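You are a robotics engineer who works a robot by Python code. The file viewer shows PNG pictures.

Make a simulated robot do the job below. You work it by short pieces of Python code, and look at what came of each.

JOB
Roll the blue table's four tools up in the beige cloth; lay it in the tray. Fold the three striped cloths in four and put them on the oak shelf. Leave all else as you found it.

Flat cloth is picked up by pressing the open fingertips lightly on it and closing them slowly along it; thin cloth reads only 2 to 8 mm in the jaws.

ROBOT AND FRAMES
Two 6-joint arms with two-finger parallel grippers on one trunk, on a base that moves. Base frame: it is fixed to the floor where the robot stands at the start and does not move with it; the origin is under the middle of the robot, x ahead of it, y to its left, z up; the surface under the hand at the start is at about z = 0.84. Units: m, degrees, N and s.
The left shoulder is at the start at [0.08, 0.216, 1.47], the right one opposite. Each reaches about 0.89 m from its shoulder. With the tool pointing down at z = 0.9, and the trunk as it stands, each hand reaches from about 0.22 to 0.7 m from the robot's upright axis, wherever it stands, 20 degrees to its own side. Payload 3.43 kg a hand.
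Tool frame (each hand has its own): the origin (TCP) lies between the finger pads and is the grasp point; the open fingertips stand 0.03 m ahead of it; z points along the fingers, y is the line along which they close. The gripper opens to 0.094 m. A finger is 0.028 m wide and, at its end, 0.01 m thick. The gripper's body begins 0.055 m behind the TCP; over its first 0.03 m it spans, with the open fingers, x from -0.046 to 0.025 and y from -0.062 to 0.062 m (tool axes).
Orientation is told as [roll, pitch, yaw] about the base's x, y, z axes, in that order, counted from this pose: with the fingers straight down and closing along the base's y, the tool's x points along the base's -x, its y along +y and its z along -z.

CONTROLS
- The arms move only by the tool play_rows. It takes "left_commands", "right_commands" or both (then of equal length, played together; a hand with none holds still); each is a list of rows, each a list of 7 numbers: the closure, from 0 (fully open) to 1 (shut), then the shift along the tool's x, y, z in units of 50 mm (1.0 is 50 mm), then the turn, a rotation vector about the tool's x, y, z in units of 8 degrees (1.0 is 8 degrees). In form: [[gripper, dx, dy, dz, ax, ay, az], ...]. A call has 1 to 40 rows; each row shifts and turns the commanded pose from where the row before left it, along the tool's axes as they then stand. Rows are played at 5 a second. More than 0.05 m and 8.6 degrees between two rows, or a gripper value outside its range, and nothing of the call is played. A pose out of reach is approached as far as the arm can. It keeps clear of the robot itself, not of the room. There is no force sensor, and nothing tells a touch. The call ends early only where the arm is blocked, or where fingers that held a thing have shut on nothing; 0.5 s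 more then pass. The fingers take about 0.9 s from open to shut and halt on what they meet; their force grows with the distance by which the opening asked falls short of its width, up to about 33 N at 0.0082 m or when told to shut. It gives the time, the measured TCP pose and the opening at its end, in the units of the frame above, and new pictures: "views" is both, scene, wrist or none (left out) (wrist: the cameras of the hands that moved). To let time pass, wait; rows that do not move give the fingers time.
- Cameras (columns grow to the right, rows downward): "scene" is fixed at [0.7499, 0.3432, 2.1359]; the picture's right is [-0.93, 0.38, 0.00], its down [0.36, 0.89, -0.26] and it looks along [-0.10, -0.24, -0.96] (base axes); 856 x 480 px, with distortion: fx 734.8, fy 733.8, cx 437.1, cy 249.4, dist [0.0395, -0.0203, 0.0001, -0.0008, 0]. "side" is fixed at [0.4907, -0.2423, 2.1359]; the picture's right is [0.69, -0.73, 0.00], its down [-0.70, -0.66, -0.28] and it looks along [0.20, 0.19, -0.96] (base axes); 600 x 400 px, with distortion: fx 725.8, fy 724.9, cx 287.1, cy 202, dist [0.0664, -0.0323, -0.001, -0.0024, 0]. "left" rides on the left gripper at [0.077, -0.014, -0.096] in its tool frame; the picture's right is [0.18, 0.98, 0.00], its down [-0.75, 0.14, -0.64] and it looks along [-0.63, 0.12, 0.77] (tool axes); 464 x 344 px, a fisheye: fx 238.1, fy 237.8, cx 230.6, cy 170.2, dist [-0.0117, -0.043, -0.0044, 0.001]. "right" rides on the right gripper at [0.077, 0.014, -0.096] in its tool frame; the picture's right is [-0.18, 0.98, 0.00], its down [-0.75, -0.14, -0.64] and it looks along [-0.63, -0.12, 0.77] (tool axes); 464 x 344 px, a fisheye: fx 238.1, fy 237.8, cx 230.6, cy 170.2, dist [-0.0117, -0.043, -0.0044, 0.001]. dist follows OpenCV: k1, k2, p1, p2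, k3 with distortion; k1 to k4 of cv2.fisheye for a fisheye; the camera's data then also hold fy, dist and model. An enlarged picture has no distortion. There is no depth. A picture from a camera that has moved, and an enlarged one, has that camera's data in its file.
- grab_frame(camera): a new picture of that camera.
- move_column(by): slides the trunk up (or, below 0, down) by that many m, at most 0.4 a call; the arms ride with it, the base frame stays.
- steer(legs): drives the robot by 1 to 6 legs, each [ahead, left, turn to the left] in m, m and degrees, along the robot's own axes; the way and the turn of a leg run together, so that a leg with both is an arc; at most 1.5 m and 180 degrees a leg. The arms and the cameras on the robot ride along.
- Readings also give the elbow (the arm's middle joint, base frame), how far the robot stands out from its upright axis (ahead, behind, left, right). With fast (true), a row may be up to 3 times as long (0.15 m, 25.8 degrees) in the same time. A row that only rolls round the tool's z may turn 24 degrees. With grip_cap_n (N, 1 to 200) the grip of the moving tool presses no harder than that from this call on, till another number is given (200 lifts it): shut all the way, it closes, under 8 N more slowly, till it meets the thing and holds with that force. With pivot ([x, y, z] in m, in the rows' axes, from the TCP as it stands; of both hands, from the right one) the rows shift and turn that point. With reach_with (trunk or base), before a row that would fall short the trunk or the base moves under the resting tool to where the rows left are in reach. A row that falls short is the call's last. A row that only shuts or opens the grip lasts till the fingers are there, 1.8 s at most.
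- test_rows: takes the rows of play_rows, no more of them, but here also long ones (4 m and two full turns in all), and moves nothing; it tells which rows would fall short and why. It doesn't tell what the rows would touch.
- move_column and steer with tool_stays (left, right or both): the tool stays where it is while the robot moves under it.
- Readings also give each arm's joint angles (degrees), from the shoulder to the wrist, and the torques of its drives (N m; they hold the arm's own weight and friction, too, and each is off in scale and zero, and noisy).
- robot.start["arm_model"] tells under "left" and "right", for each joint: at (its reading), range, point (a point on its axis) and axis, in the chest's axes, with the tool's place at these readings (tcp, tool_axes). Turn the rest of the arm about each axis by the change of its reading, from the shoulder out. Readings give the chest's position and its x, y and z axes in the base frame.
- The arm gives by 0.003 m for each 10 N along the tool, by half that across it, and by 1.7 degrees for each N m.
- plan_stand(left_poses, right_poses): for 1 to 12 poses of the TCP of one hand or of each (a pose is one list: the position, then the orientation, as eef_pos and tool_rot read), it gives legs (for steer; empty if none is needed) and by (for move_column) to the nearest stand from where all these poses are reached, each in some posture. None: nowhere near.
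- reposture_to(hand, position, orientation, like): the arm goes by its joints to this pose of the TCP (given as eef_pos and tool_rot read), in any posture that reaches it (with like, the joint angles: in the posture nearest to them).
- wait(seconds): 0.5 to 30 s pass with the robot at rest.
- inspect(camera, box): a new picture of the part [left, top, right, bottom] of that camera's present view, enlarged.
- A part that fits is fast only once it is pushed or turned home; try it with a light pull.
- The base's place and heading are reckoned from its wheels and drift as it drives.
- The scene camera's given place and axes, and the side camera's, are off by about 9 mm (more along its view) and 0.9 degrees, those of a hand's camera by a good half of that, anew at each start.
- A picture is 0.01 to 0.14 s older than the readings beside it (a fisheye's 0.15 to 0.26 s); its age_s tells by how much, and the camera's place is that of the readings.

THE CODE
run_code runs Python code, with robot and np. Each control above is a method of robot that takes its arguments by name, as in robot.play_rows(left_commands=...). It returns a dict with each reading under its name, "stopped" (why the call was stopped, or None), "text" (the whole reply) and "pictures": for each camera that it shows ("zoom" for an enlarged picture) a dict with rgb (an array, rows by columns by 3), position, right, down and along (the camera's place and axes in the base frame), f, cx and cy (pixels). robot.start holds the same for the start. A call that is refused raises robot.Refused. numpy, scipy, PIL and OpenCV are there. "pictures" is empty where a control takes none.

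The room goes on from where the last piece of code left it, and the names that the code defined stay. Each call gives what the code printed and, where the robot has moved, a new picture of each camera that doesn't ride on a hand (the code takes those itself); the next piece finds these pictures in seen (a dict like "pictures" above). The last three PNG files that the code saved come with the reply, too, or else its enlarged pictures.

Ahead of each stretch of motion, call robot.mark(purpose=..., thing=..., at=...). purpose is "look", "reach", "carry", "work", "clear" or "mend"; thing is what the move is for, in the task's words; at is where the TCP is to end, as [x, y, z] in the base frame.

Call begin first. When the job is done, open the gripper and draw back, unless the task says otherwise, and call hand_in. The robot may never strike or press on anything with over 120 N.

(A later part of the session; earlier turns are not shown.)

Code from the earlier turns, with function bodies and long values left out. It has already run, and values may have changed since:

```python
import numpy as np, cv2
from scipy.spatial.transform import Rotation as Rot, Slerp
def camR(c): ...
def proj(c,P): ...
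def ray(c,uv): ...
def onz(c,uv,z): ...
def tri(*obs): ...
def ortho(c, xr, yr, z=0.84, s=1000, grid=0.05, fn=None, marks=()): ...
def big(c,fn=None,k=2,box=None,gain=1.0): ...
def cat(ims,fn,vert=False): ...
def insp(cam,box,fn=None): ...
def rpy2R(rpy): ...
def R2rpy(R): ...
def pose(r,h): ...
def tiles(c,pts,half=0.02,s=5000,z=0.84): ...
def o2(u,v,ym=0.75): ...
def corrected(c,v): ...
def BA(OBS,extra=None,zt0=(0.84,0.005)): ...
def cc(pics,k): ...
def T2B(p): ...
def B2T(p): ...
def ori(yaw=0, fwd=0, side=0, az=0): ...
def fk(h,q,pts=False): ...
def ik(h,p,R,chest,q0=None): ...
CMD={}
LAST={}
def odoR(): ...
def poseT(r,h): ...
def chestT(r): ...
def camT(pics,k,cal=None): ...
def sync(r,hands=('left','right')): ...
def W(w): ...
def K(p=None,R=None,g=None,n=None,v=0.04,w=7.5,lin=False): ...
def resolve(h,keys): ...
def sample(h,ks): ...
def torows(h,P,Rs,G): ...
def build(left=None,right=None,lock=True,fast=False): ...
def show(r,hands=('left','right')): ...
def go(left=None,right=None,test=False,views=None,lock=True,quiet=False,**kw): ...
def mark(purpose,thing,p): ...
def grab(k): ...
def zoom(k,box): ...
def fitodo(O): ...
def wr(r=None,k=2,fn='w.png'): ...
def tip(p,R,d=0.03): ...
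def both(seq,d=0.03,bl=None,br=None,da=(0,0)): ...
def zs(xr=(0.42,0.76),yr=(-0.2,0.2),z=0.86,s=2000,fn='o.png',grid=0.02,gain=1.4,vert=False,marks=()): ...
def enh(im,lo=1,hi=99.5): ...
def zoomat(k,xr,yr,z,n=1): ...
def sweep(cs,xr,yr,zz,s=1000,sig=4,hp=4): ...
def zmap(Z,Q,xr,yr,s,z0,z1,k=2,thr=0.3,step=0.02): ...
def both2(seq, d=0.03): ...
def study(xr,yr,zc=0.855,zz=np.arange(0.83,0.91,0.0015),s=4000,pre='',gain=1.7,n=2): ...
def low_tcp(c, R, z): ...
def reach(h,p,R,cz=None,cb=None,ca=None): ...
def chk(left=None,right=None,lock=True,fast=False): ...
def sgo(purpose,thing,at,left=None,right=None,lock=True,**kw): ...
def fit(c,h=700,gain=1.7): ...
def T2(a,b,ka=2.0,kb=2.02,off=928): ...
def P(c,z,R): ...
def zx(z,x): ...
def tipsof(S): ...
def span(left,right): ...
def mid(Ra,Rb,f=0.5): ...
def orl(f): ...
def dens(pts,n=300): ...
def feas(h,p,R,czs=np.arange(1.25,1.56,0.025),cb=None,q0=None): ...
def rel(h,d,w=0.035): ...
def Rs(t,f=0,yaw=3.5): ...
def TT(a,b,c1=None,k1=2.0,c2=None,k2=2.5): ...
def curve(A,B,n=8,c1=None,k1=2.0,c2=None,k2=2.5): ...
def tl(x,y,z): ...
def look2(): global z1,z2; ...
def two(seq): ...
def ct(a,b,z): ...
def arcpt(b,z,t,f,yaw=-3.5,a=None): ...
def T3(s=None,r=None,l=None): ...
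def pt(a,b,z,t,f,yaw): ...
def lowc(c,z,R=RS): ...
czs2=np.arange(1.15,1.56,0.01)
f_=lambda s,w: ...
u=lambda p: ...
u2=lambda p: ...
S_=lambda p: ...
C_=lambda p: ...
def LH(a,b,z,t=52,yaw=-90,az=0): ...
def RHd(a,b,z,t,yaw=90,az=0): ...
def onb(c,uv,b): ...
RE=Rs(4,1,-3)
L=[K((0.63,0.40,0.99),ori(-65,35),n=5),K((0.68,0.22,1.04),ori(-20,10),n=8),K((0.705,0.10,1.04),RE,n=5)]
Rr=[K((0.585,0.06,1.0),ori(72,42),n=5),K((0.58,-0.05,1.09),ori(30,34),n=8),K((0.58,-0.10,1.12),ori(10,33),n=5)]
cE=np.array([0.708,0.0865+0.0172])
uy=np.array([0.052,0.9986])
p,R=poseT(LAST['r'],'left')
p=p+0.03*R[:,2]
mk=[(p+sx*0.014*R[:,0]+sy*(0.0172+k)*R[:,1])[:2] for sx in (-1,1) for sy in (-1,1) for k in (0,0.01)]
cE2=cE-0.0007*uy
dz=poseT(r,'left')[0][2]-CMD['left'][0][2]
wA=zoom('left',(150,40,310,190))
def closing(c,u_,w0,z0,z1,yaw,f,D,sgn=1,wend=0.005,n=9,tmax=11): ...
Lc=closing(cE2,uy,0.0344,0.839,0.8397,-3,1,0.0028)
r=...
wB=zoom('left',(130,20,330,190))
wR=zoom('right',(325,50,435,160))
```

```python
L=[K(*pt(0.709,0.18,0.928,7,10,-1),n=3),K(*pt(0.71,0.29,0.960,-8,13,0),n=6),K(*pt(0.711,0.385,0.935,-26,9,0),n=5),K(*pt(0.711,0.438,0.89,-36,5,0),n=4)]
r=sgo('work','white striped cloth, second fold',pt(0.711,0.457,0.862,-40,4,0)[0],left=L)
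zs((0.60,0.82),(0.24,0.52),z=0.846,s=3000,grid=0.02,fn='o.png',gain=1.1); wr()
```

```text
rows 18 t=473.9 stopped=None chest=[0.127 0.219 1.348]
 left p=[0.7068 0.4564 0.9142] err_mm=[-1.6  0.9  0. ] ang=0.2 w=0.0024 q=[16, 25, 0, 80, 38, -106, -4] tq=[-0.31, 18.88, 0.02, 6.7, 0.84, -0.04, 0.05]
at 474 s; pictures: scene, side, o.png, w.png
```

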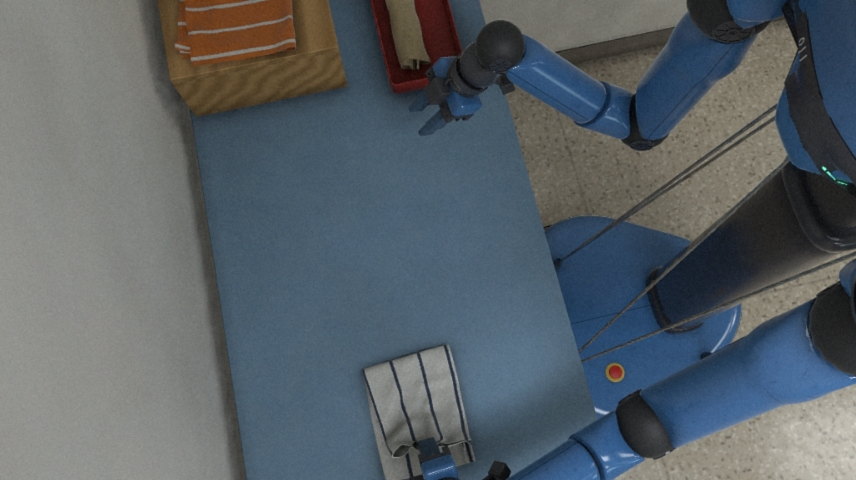

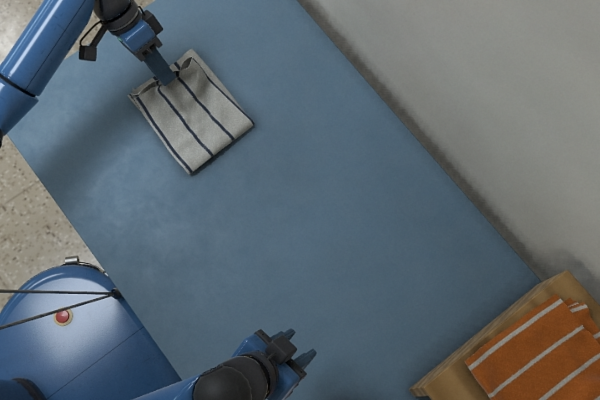

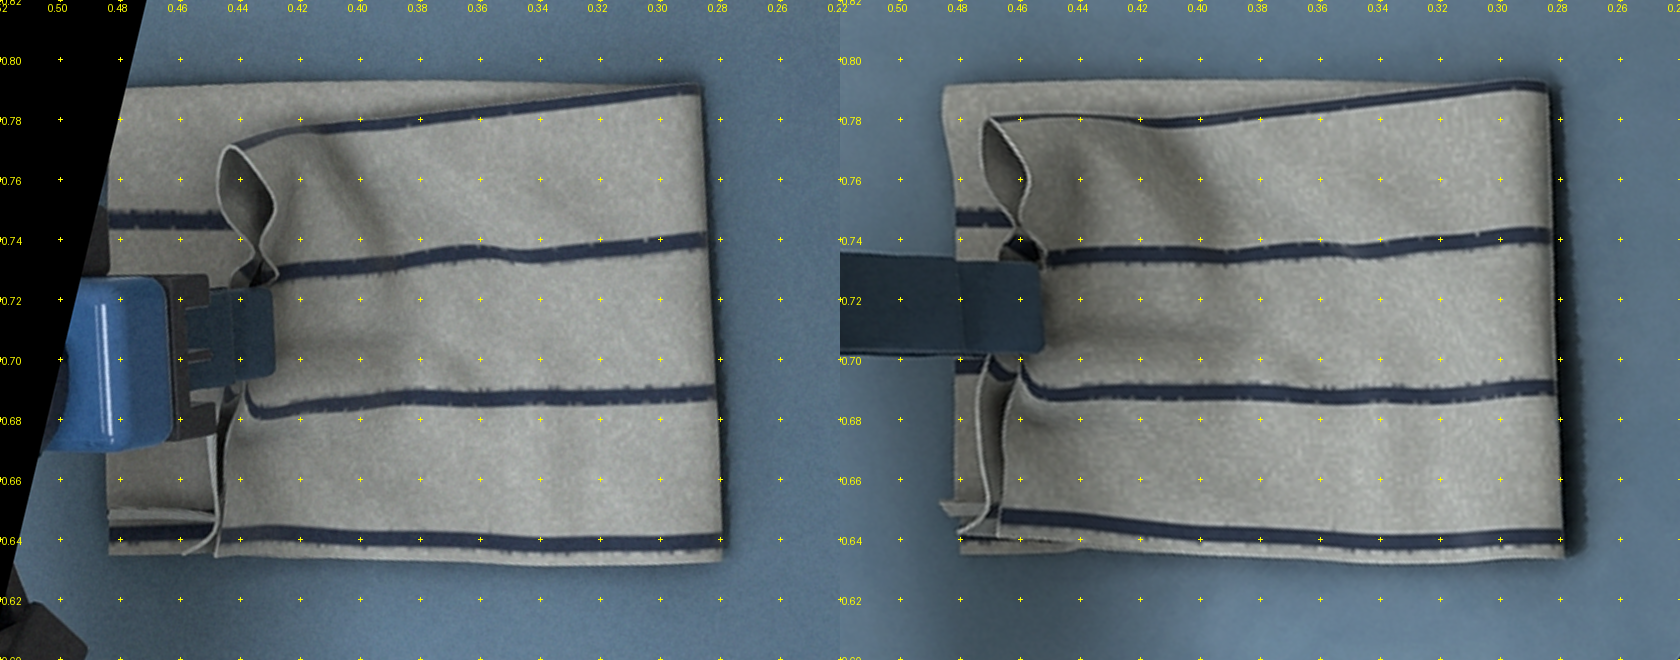

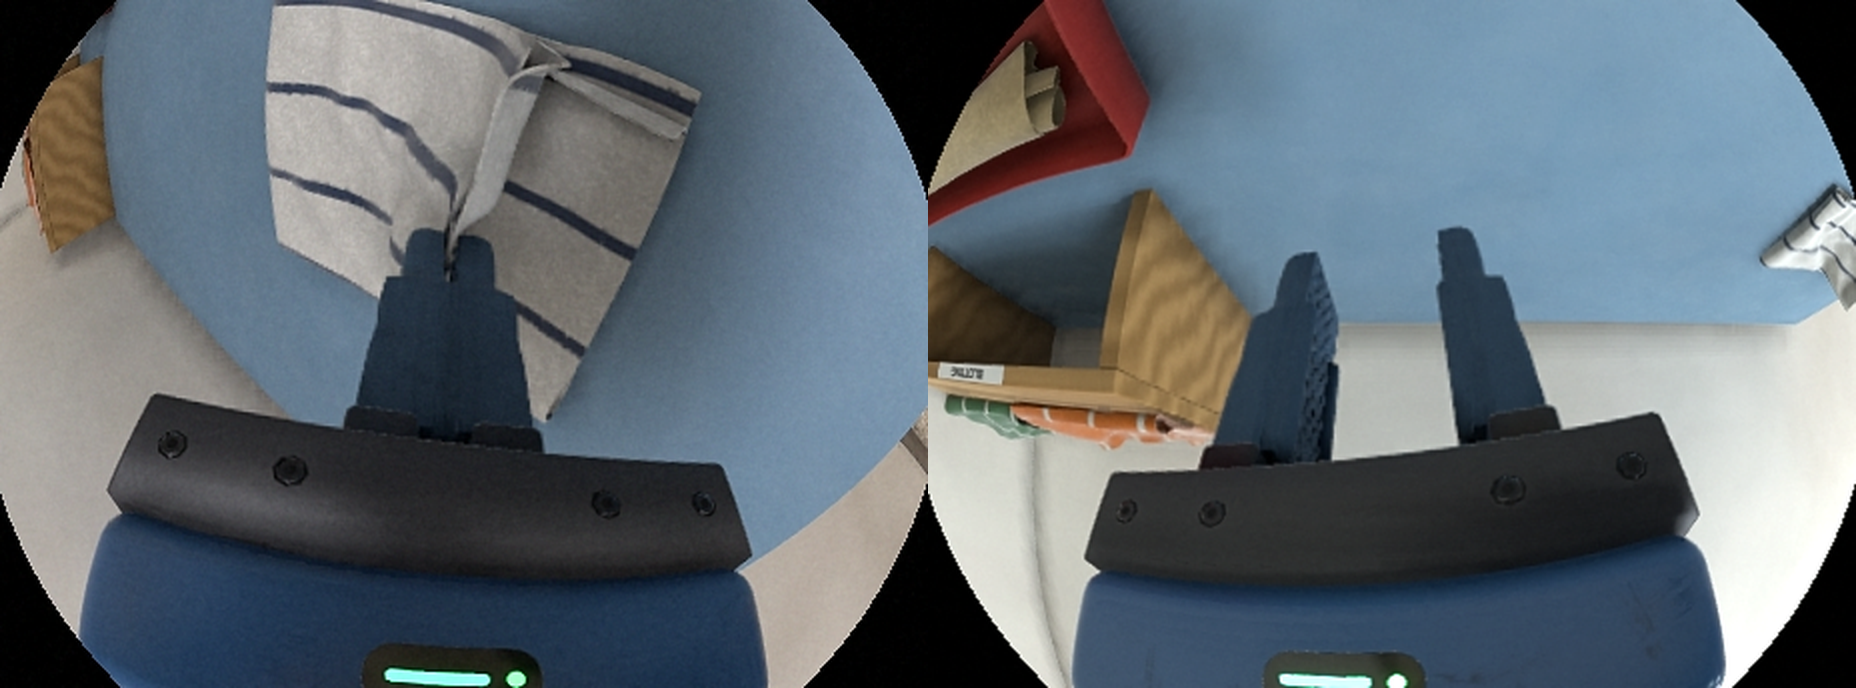

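```python
E=pt(0.713,0.465,0.861,-44,4,1); feas('left',*E,czs=czs2)
r=sgo('work','white striped cloth, second fold',E[0],left=[K(*E,n=4)])
zs((0.60,0.82),(0.24,0.52),z=0.846,s=3000,grid=0.02,fn='o0.png',gain=1.1)
L=rel('left',(0.0,0.04,0.03),w=0.035)+[K((0.66,0.56,1.0),ori(0,15,-0)@Rot.from_euler('x',0,degrees=True).as_matrix(),n=7)]
RF=Rs(7,0,1)
Rr=[K(n=4),K((0.64,0.05,0.98),mid(CMD['right'][1],RF,0.55),n=5),K((0.70,0.215,0.935),RF,n=5)]
r=sgo('clear','white striped cloth',(0.66,0.56,1.0),left=L,right=Rr,lock=False)
zs((0.60,0.82),(0.24,0.52),z=0.846,s=3000,grid=0.02,fn='o.png',gain=1.1); wr()
```

```text
left [0.711 0.486 0.883] (np.float64(1.27), np.float64(1.46))
rows 4 t=475.3 stopped=None chest=[0.127 0.219 1.348]
 left p=[0.7094 0.4863 0.8824] err_mm=[-1.1  0.6 -0.1] ang=0.3 w=0.0024 q=[22, 28, 0, 66, 44, -103, -12] tq=[-0.1, 20.57, 0.41, 6.05, 0.95, -0.18, -0.07]
rows 14 left hand would fall short: row 12 (row 12: joint 5 at its end (1 is at the shoulder); short by 0.01 m and 3.0 degrees; the last pose is in reach with the trunk moved by 0.05 m; with reach_with the robot looks for a place from which the rows are in reach)
Traceback (most recent call last):
  File "code218", line 7, in <module>
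    r=sgo('clear','white striped cloth',(0.66,0.56,1.0),left=L,right=Rr,lock=False)
  File "code72", line 10, in sgo
    if not chk(left,right,lock,kw.get('fast',False)): raise RuntimeError('not played')
                                                      ^^^^^^^^^^^^^^^^^^^^^^^^^^^^^^^^
RuntimeError: not played
at 475 s; pictures: scene, side, o0.png
```

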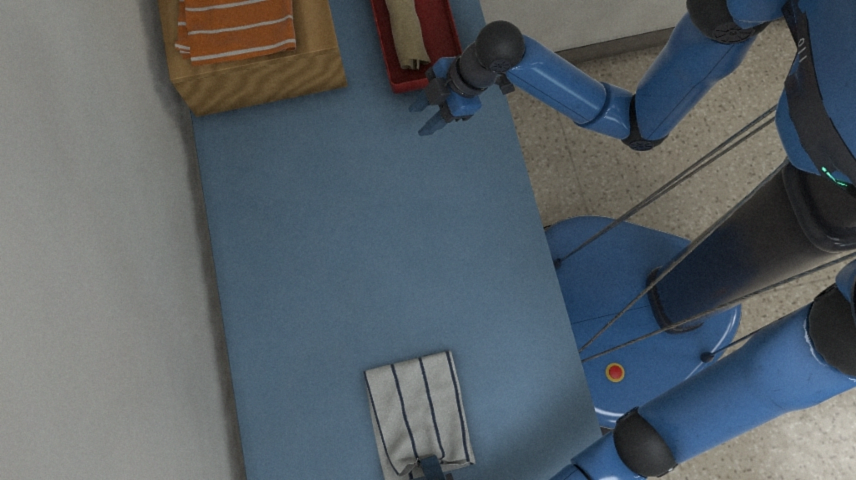

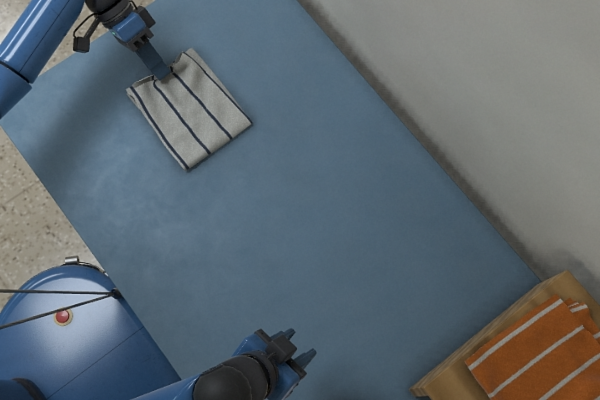

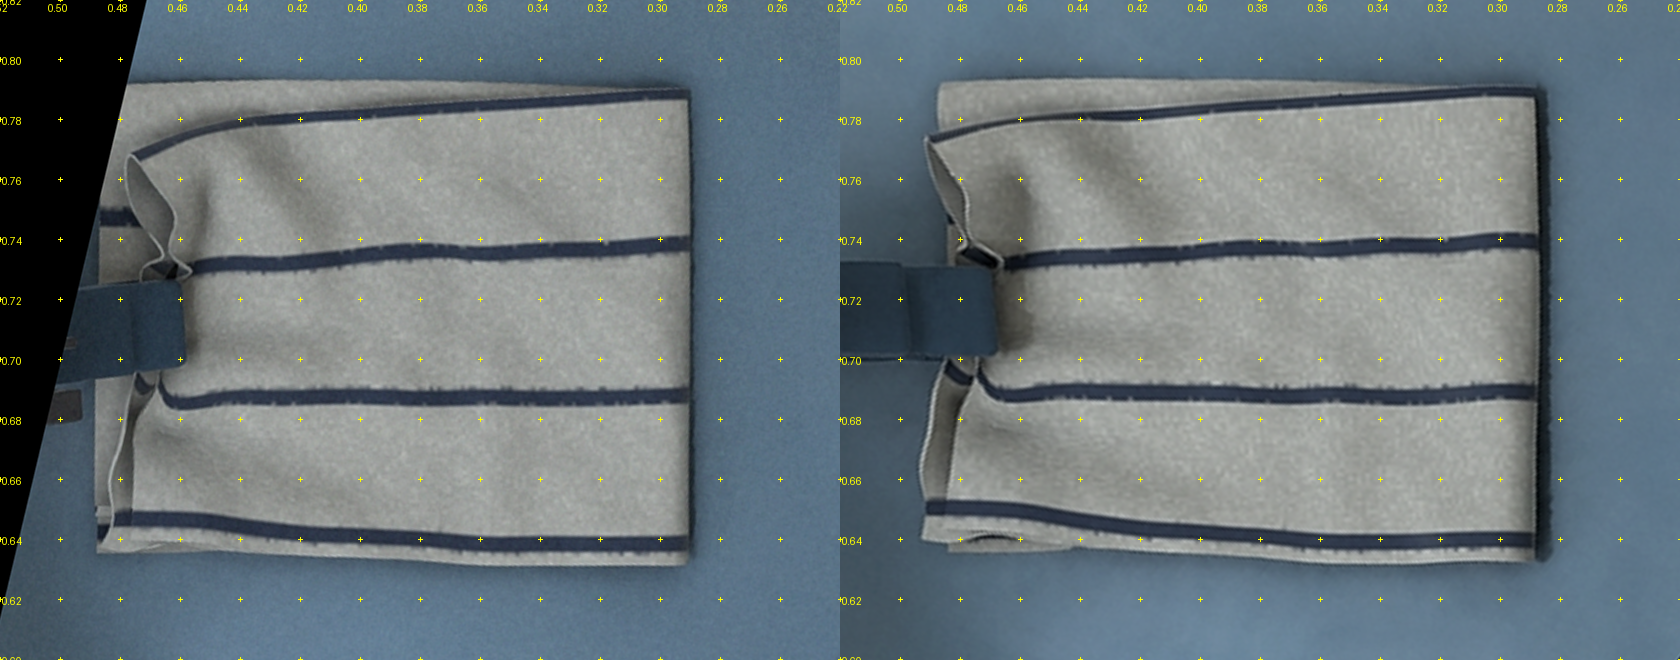

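```python
L=rel('left',(0.0,0.038,0.024),w=0.035)+[K(*pt(0.70,0.555,0.93,-28,16,0),n=4),K(*pt(0.66,0.57,0.975,-8,32,0),n=4)]
r=sgo('clear','white striped cloth',(0.645,0.575,1.0),left=L,right=Rr,lock=False)
zs((0.60,0.82),(0.24,0.52),z=0.846,s=3000,grid=0.02,fn='o.png',gain=1.1); wr()
```

```text
rows 14 t=478.6 stopped=None chest=[0.127 0.218 1.348]
 left p=[0.6428 0.5734 0.9999] err_mm=[-1.3 -0.1 -0.3] ang=0.4 w=0.0354 q=[26, 10, 0, 120, 20, -102, -15] tq=[0.22, 14.31, -0.36, 6.1, 0.54, 0.27, 0.01]
 right p=[0.6996 0.2158 0.9349] err_mm=[-0.4  0.8 -0.1] ang=0.2 w=0.0354 q=[-21, 31, 0, 80, 7, -109, 22] tq=[1.97, 17.31, 0.29, 7.05, 0.25, -0.09, -0.05]
at 479 s; pictures: scene, side, o.png, w.png
```

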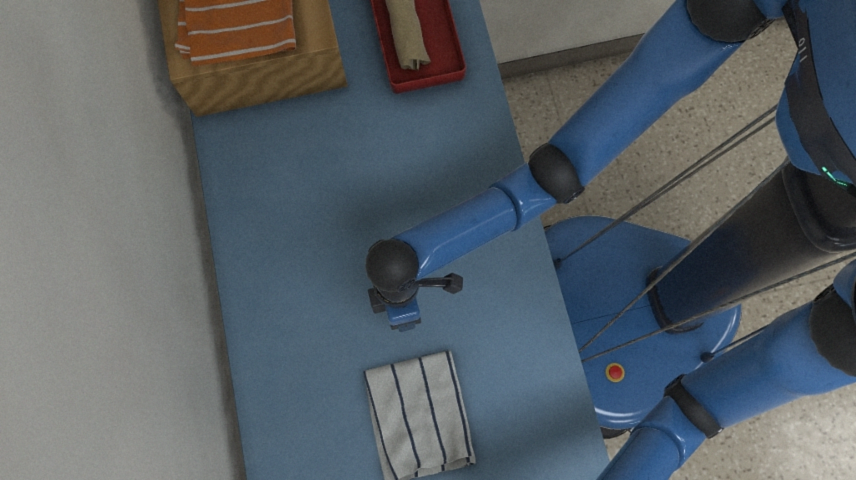

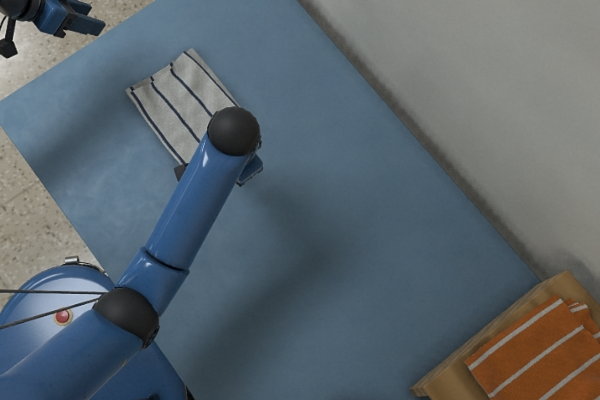

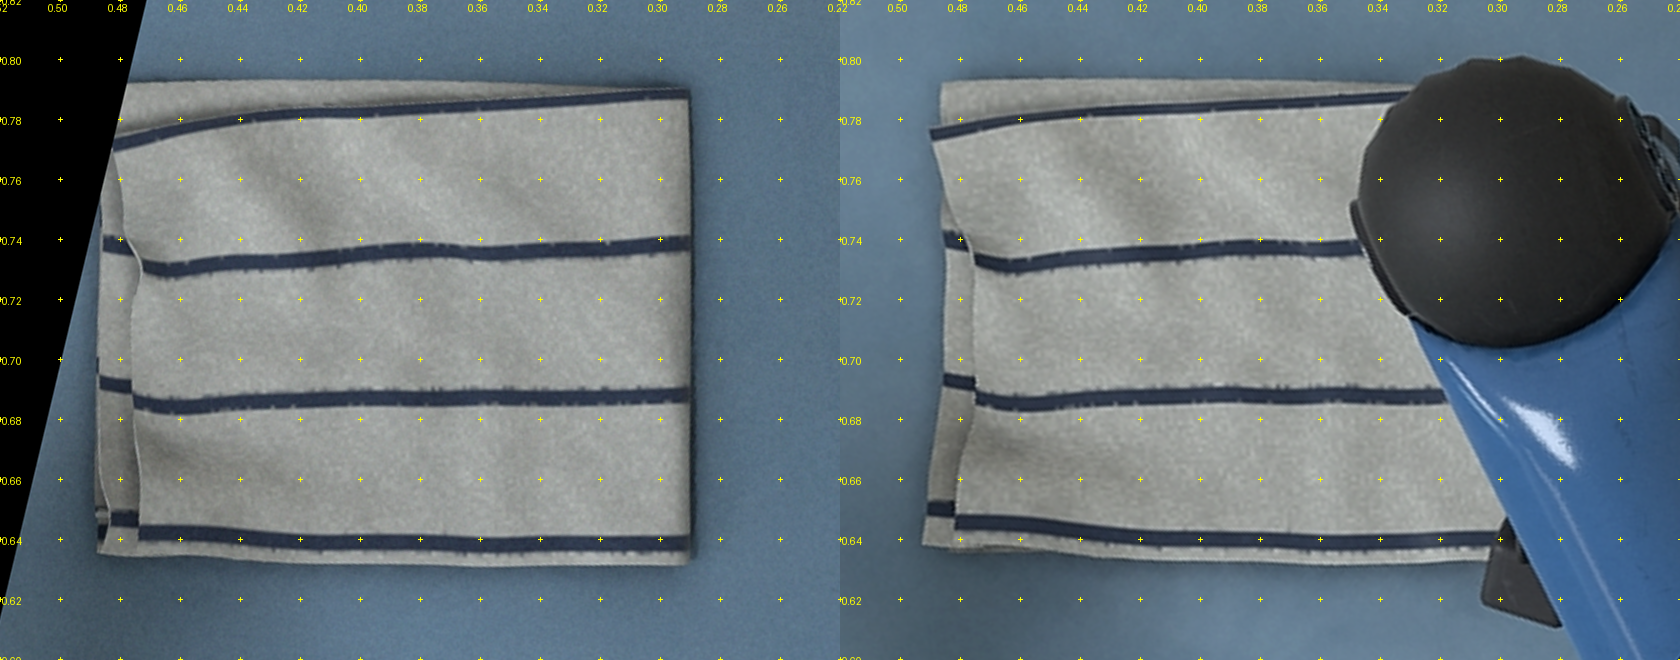

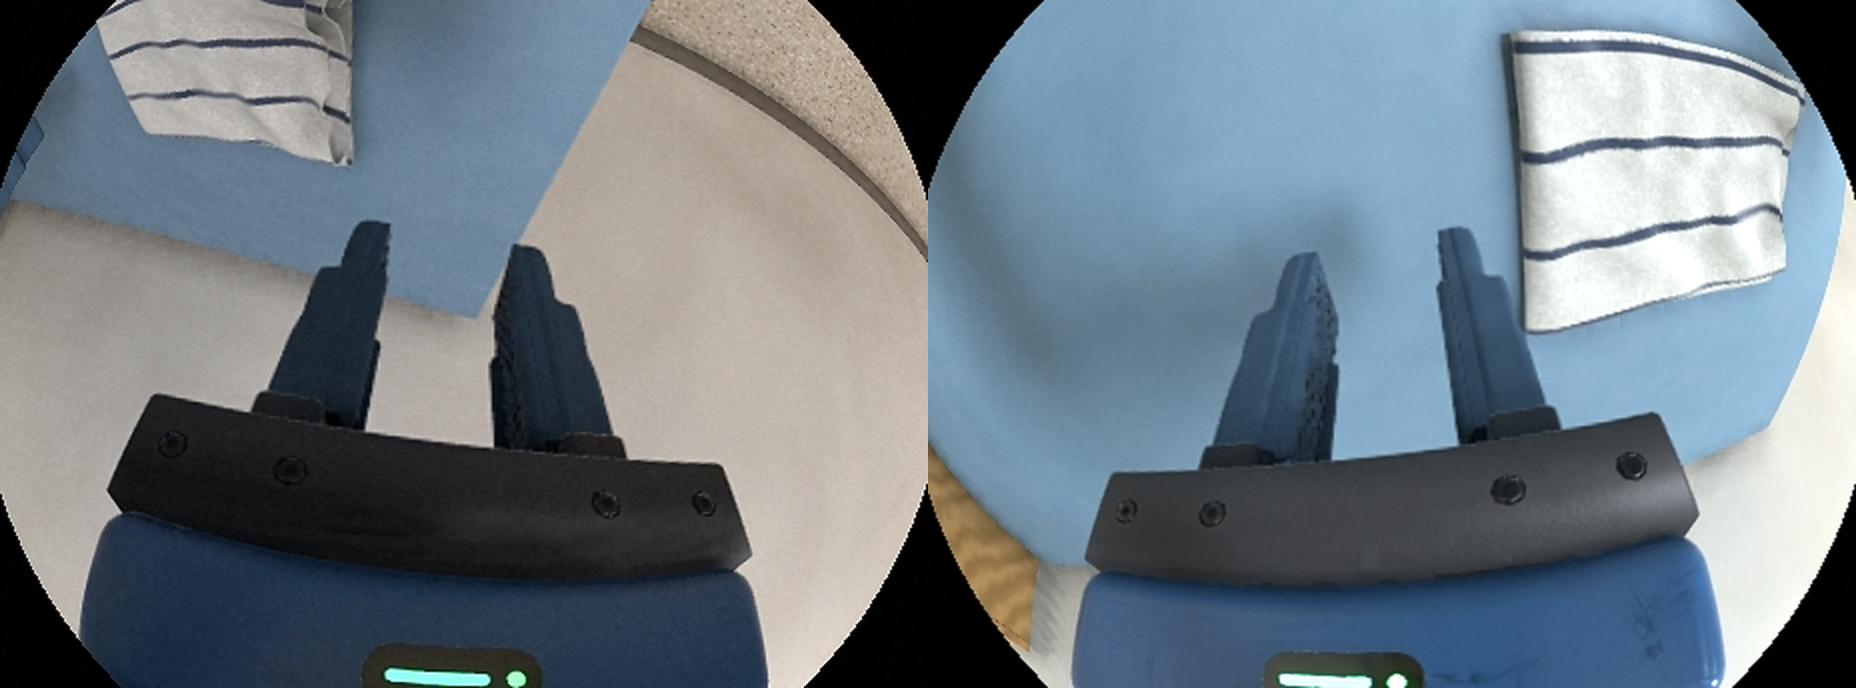

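```python
for a,b in ((0.985,-0.365),(0.975,-0.365)): feas('right',*pt(a,b,1.215,66,0,-90),czs=czs2)
cF=np.array([0.711,0.283+0.022]); uy0=np.array([0.0,1.0])
Rr=[K(*pt(0.709,0.29,0.876,5.5,0,0),g=W(0.044),n=3),K(*pt(*cF,0.858,5.5,0,0),n=2),K(*pt(*cF,0.8405,5.5,0,0),n=3,lin=True),K(n=1)]
r=sgo('reach','white striped cloth, fold',pt(0.711,0.324,0.841,13,0,0)[0],right=Rr)
wA=zoom('right',(150,40,310,190)); cat([fit(wA,700,1.0),big(grab('right'),k=2,gain=1.0)],'z.png')
```

```text
right [ 0.958 -0.365  1.227] (np.float64(1.2), np.float64(1.43))
right [ 0.948 -0.365  1.227] (np.float64(1.16), np.float64(1.47))
rows 9 t=480.6 stopped=None chest=[0.126 0.218 1.348]
 right p=[0.7108 0.3024 0.8729] err_mm=[-0.2  0.3  2.5] ang=0.1 w=0.0438 q=[-29, 39, 0, 55, 5, -92, 29] tq=[0.96, 17.84, 0.23, 6.27, 0.14, 0.17, -0.01]
(464, 464) k=1.509
at 481 s; pictures: scene, side, z.png
```

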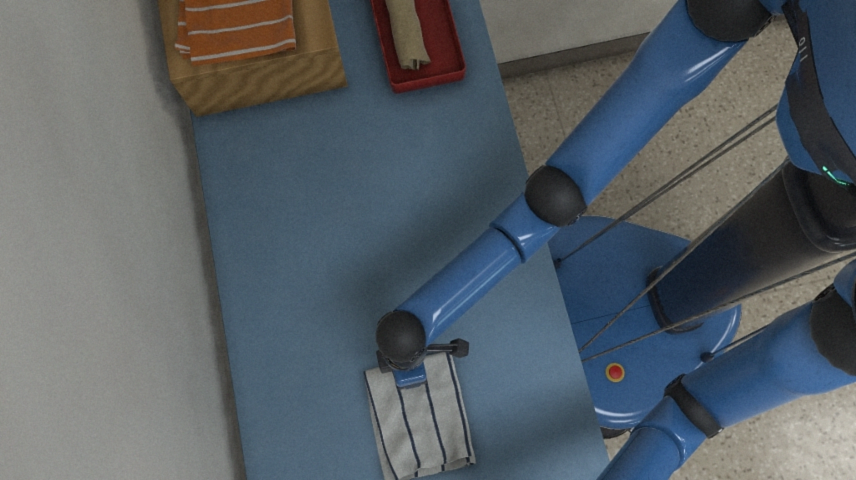

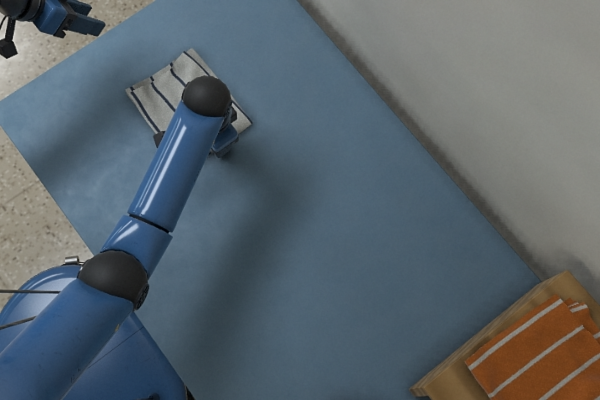

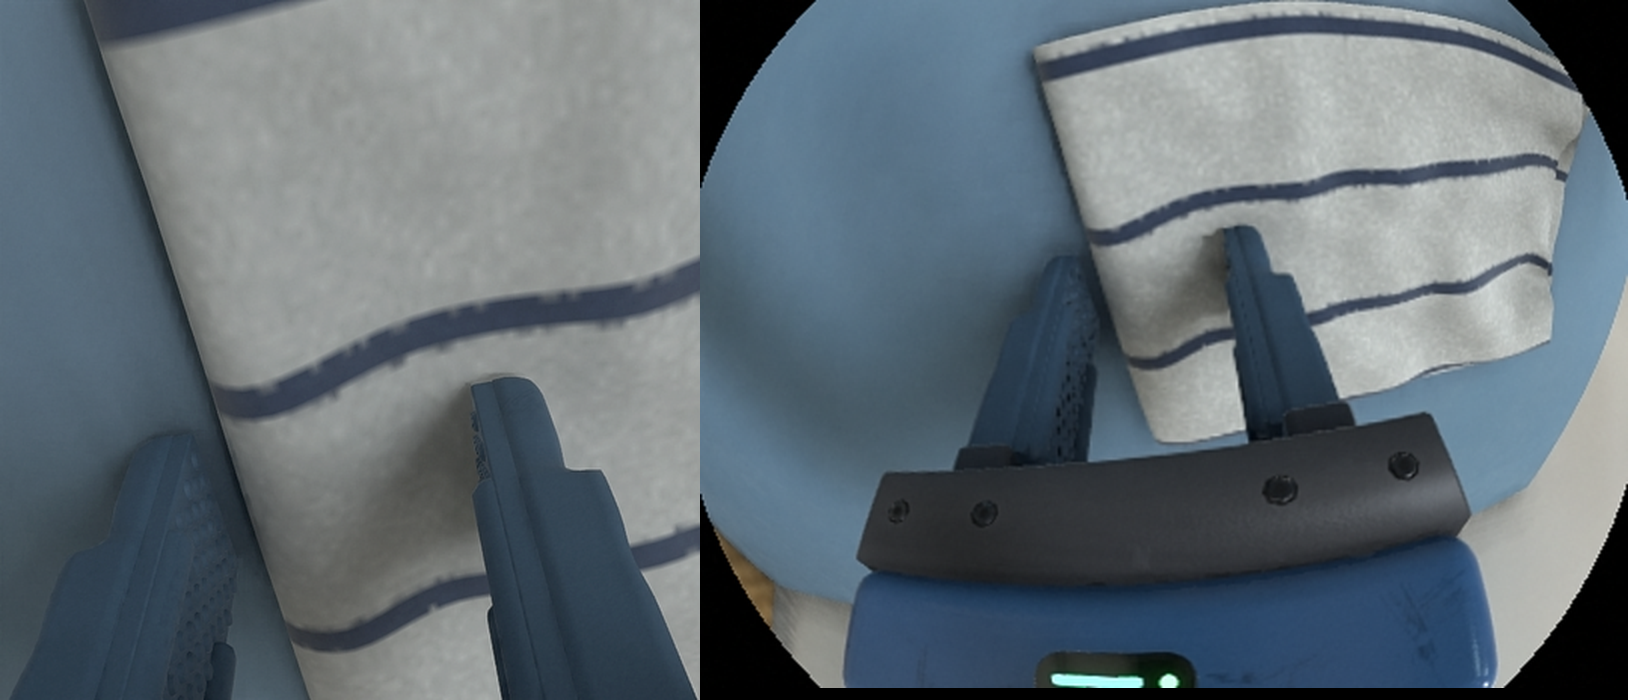

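```python
Rc=closing(cF,uy0,0.0438,0.8405,0.8418,0,0,0.0048,wend=0.006,n=10,tmax=13)
print(chk(right=Rc)); r=go(right=Rc)
wA=zoom('right',(150,40,310,190)); cat([fit(wA,700,1.0),big(grab('right'),k=2,gain=1.0)],'z.png')
zs((0.60,0.82),(0.24,0.52),z=0.846,s=3000,grid=0.02,fn='o.png',gain=1.1)
```

```text
True
rows 12 t=483.4 stopped=None chest=[0.126 0.218 1.348]
 right p=[0.711  0.3167 0.8726] err_mm=[ 0.  -0.4  1.6] ang=0.1 w=0.0098 q=[-28, 38, 0, 56, 11, -88, 28] tq=[0.4, 17.71, 0.24, 6.69, 0.45, 0.25, 0.03]
(464, 464) k=1.509
at 483 s; pictures: scene, side, z.png, o.png
```

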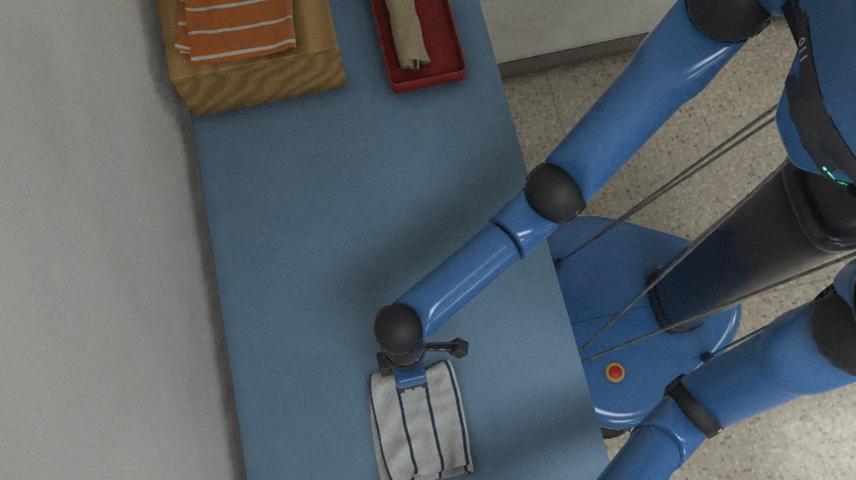

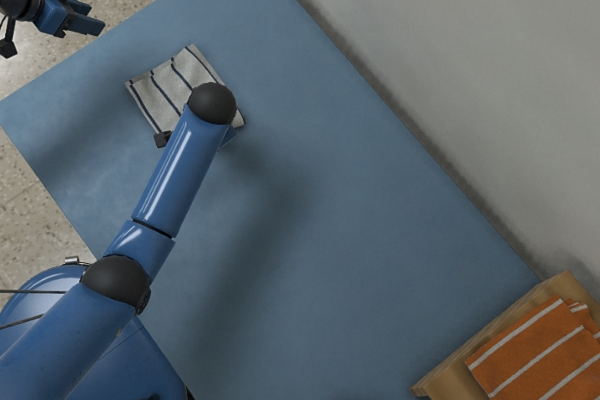

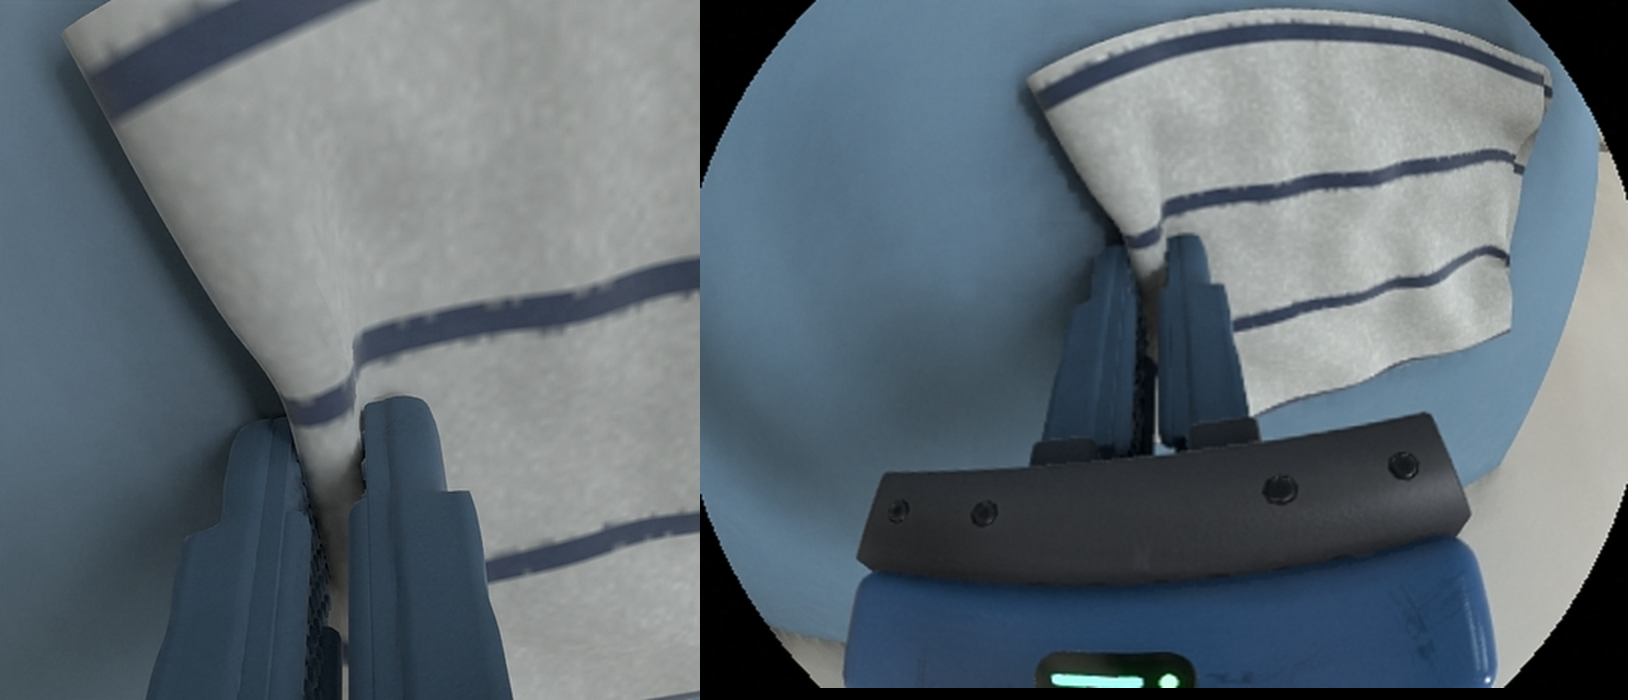

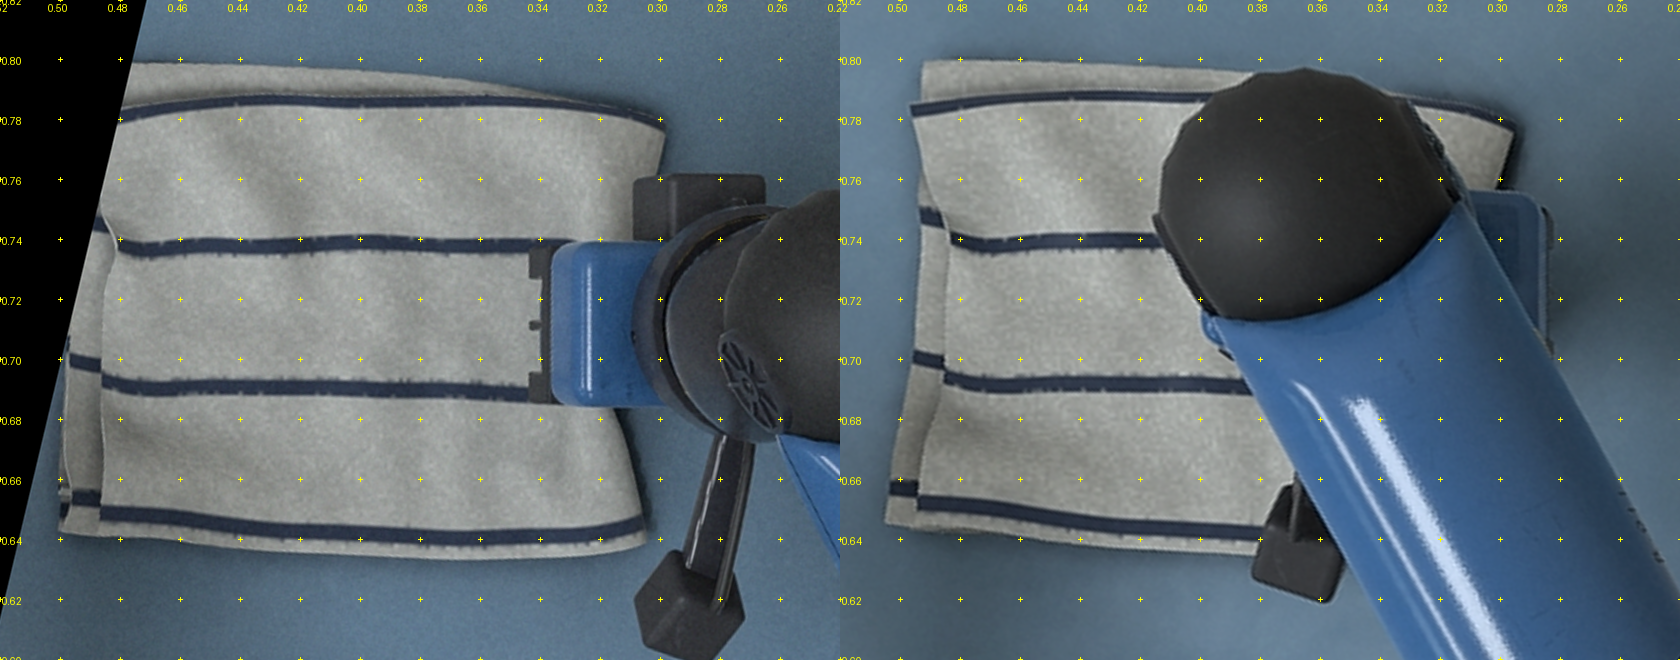

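```python
Rr=[K(*pt(0.711,0.33,0.868,15,0,0),n=2),K(*pt(0.712,0.355,0.93,22,0,0),n=3),K(*pt(0.718,0.385,1.02,34,0,-8),n=4),K(*pt(0.745,0.32,1.11,48,0,-28),n=5),K(*pt(0.80,0.10,1.19,58,0,-60),n=7)]
r=sgo('carry','white striped cloth',pt(0.79,-0.365,1.02,54,0,-90)[0],right=Rr)
z1=zoomat('scene',(0.72,0.90),(0.0,0.2),(0.98,1.2)); z2=zoomat('side',(0.72,0.90),(0.0,0.2),(0.98,1.2))
cat([fit(z1,720,1.2).crop((250,0,1050,720)),fit(z2,720,1.2)],'z.png')
wr()
```

```text
rows 21 t=488.2 stopped=None chest=[0.127 0.219 1.348]
 right p=[0.7782 0.0871 1.2062] err_mm=[ 0.2 -0.2  0.3] ang=0.2 w=0.0096 q=[0, 32, 0, 117, 26, -94, 75] tq=[1.17, 15.83, 0.22, 5.81, 0.2, 0.83, 0.02]
(856, 479) k=1.503
(600, 396) k=1.818
at 490 s; pictures: scene, side, z.png, w.png
```

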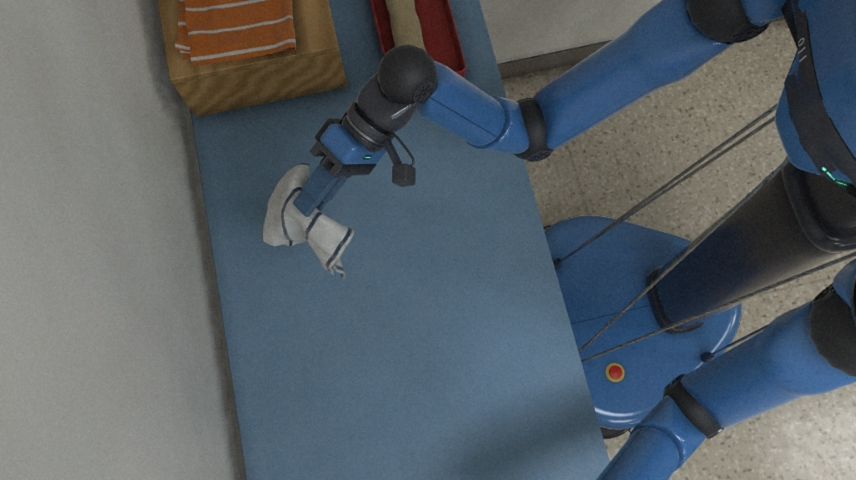

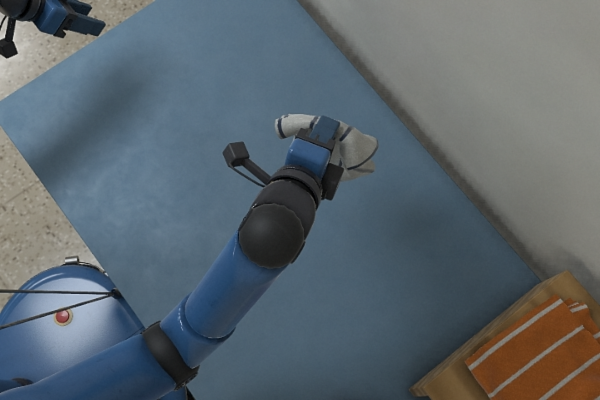

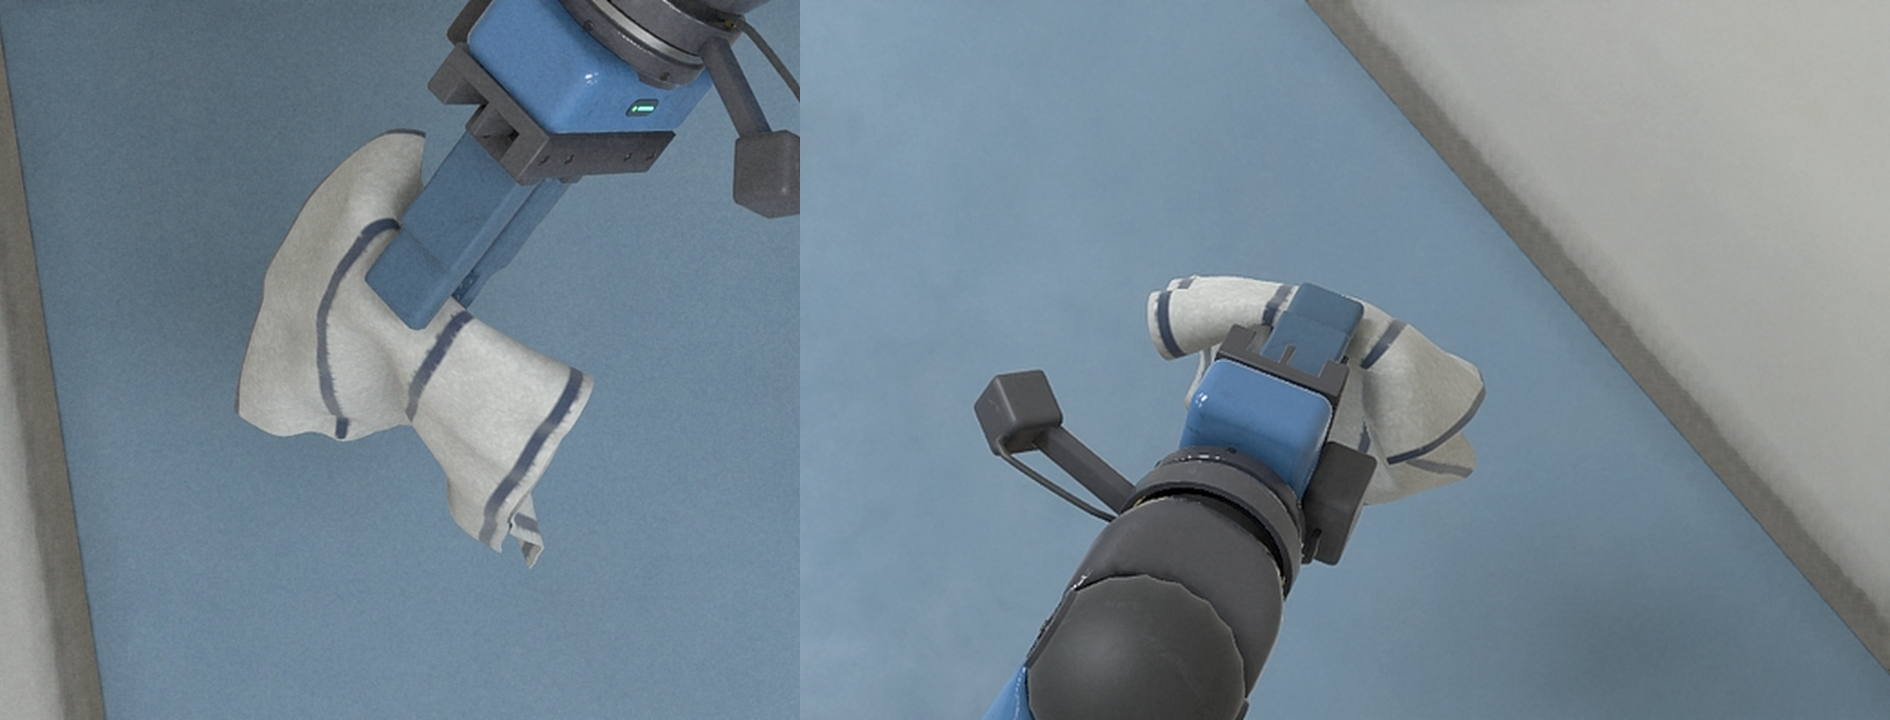

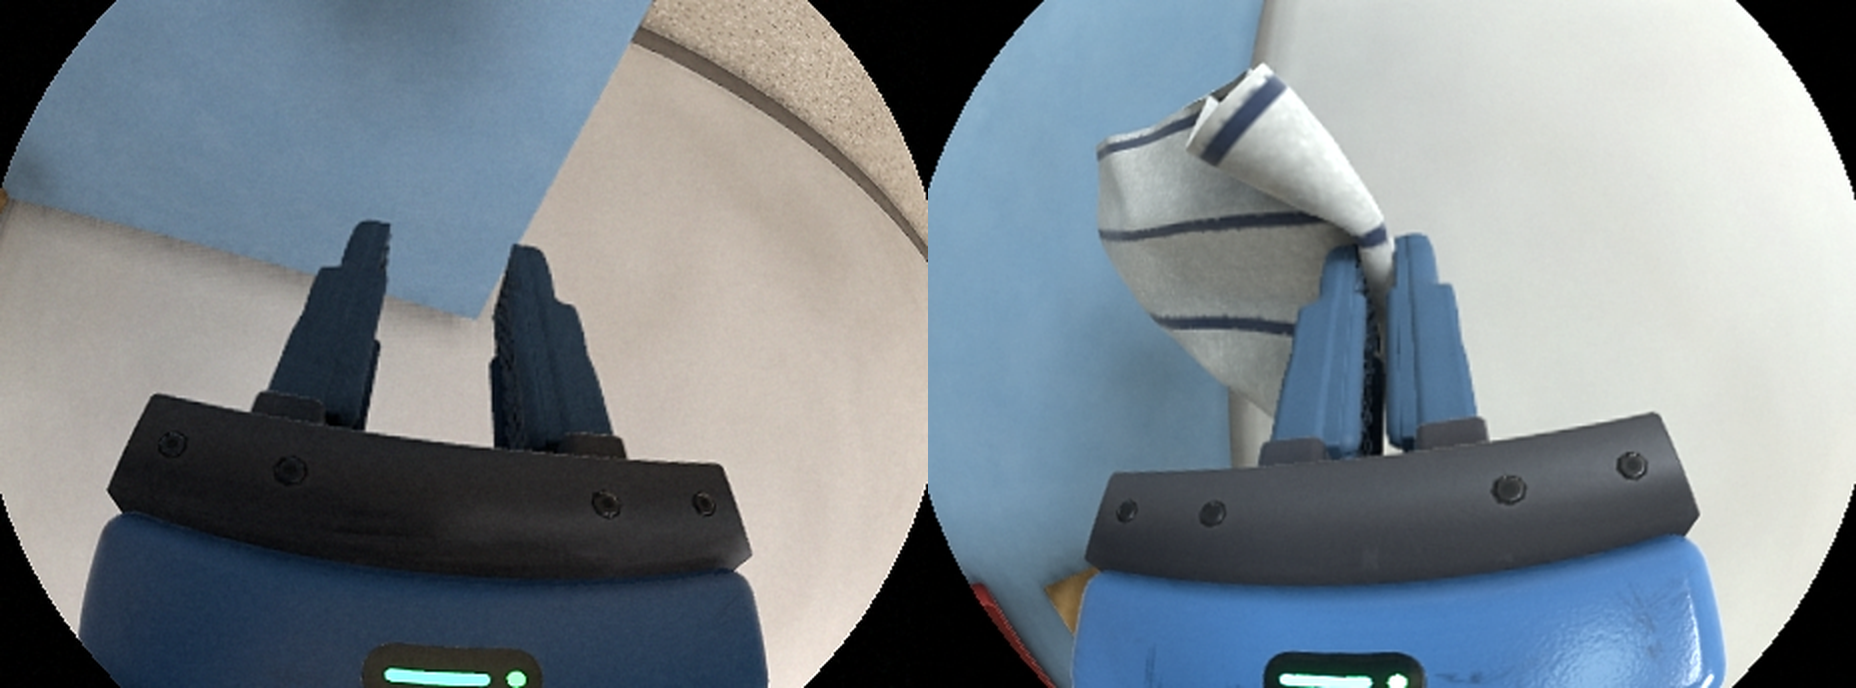

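```python
Rr=[K(*pt(0.87,-0.14,1.22,63,0,-82),n=7),K(*pt(0.95,-0.32,1.222,66,0,-90),n=6),K(*pt(0.98,-0.365,1.215,66,0,-90),n=3)]
r=sgo('carry','white striped cloth',pt(0.79,-0.365,1.02,54,0,-90)[0],right=Rr)
sc=zoom('scene',(95,0,215,70)); wB=zoom('right',(30,10,260,260))
cat([fit(sc,958,1.3).crop((200,0,1250,958)),fit(wB,928,1.1)],'z.png')
```

```text
rows 16 t=494.2 stopped=None chest=[0.127 0.218 1.348]
 right p=[ 0.9523 -0.3661  1.2262] err_mm=[-0.3 -1.1 -1. ] ang=0.1 w=0.0096 q=[34, 70, 0, 36, 40, -52, 48] tq=[1.44, 24.31, 0.47, 8.39, 0.59, 0.55, 0.01]
(856, 479) k=2.000
(464, 464) k=2.000
at 494 s; pictures: scene, side, z.png
```

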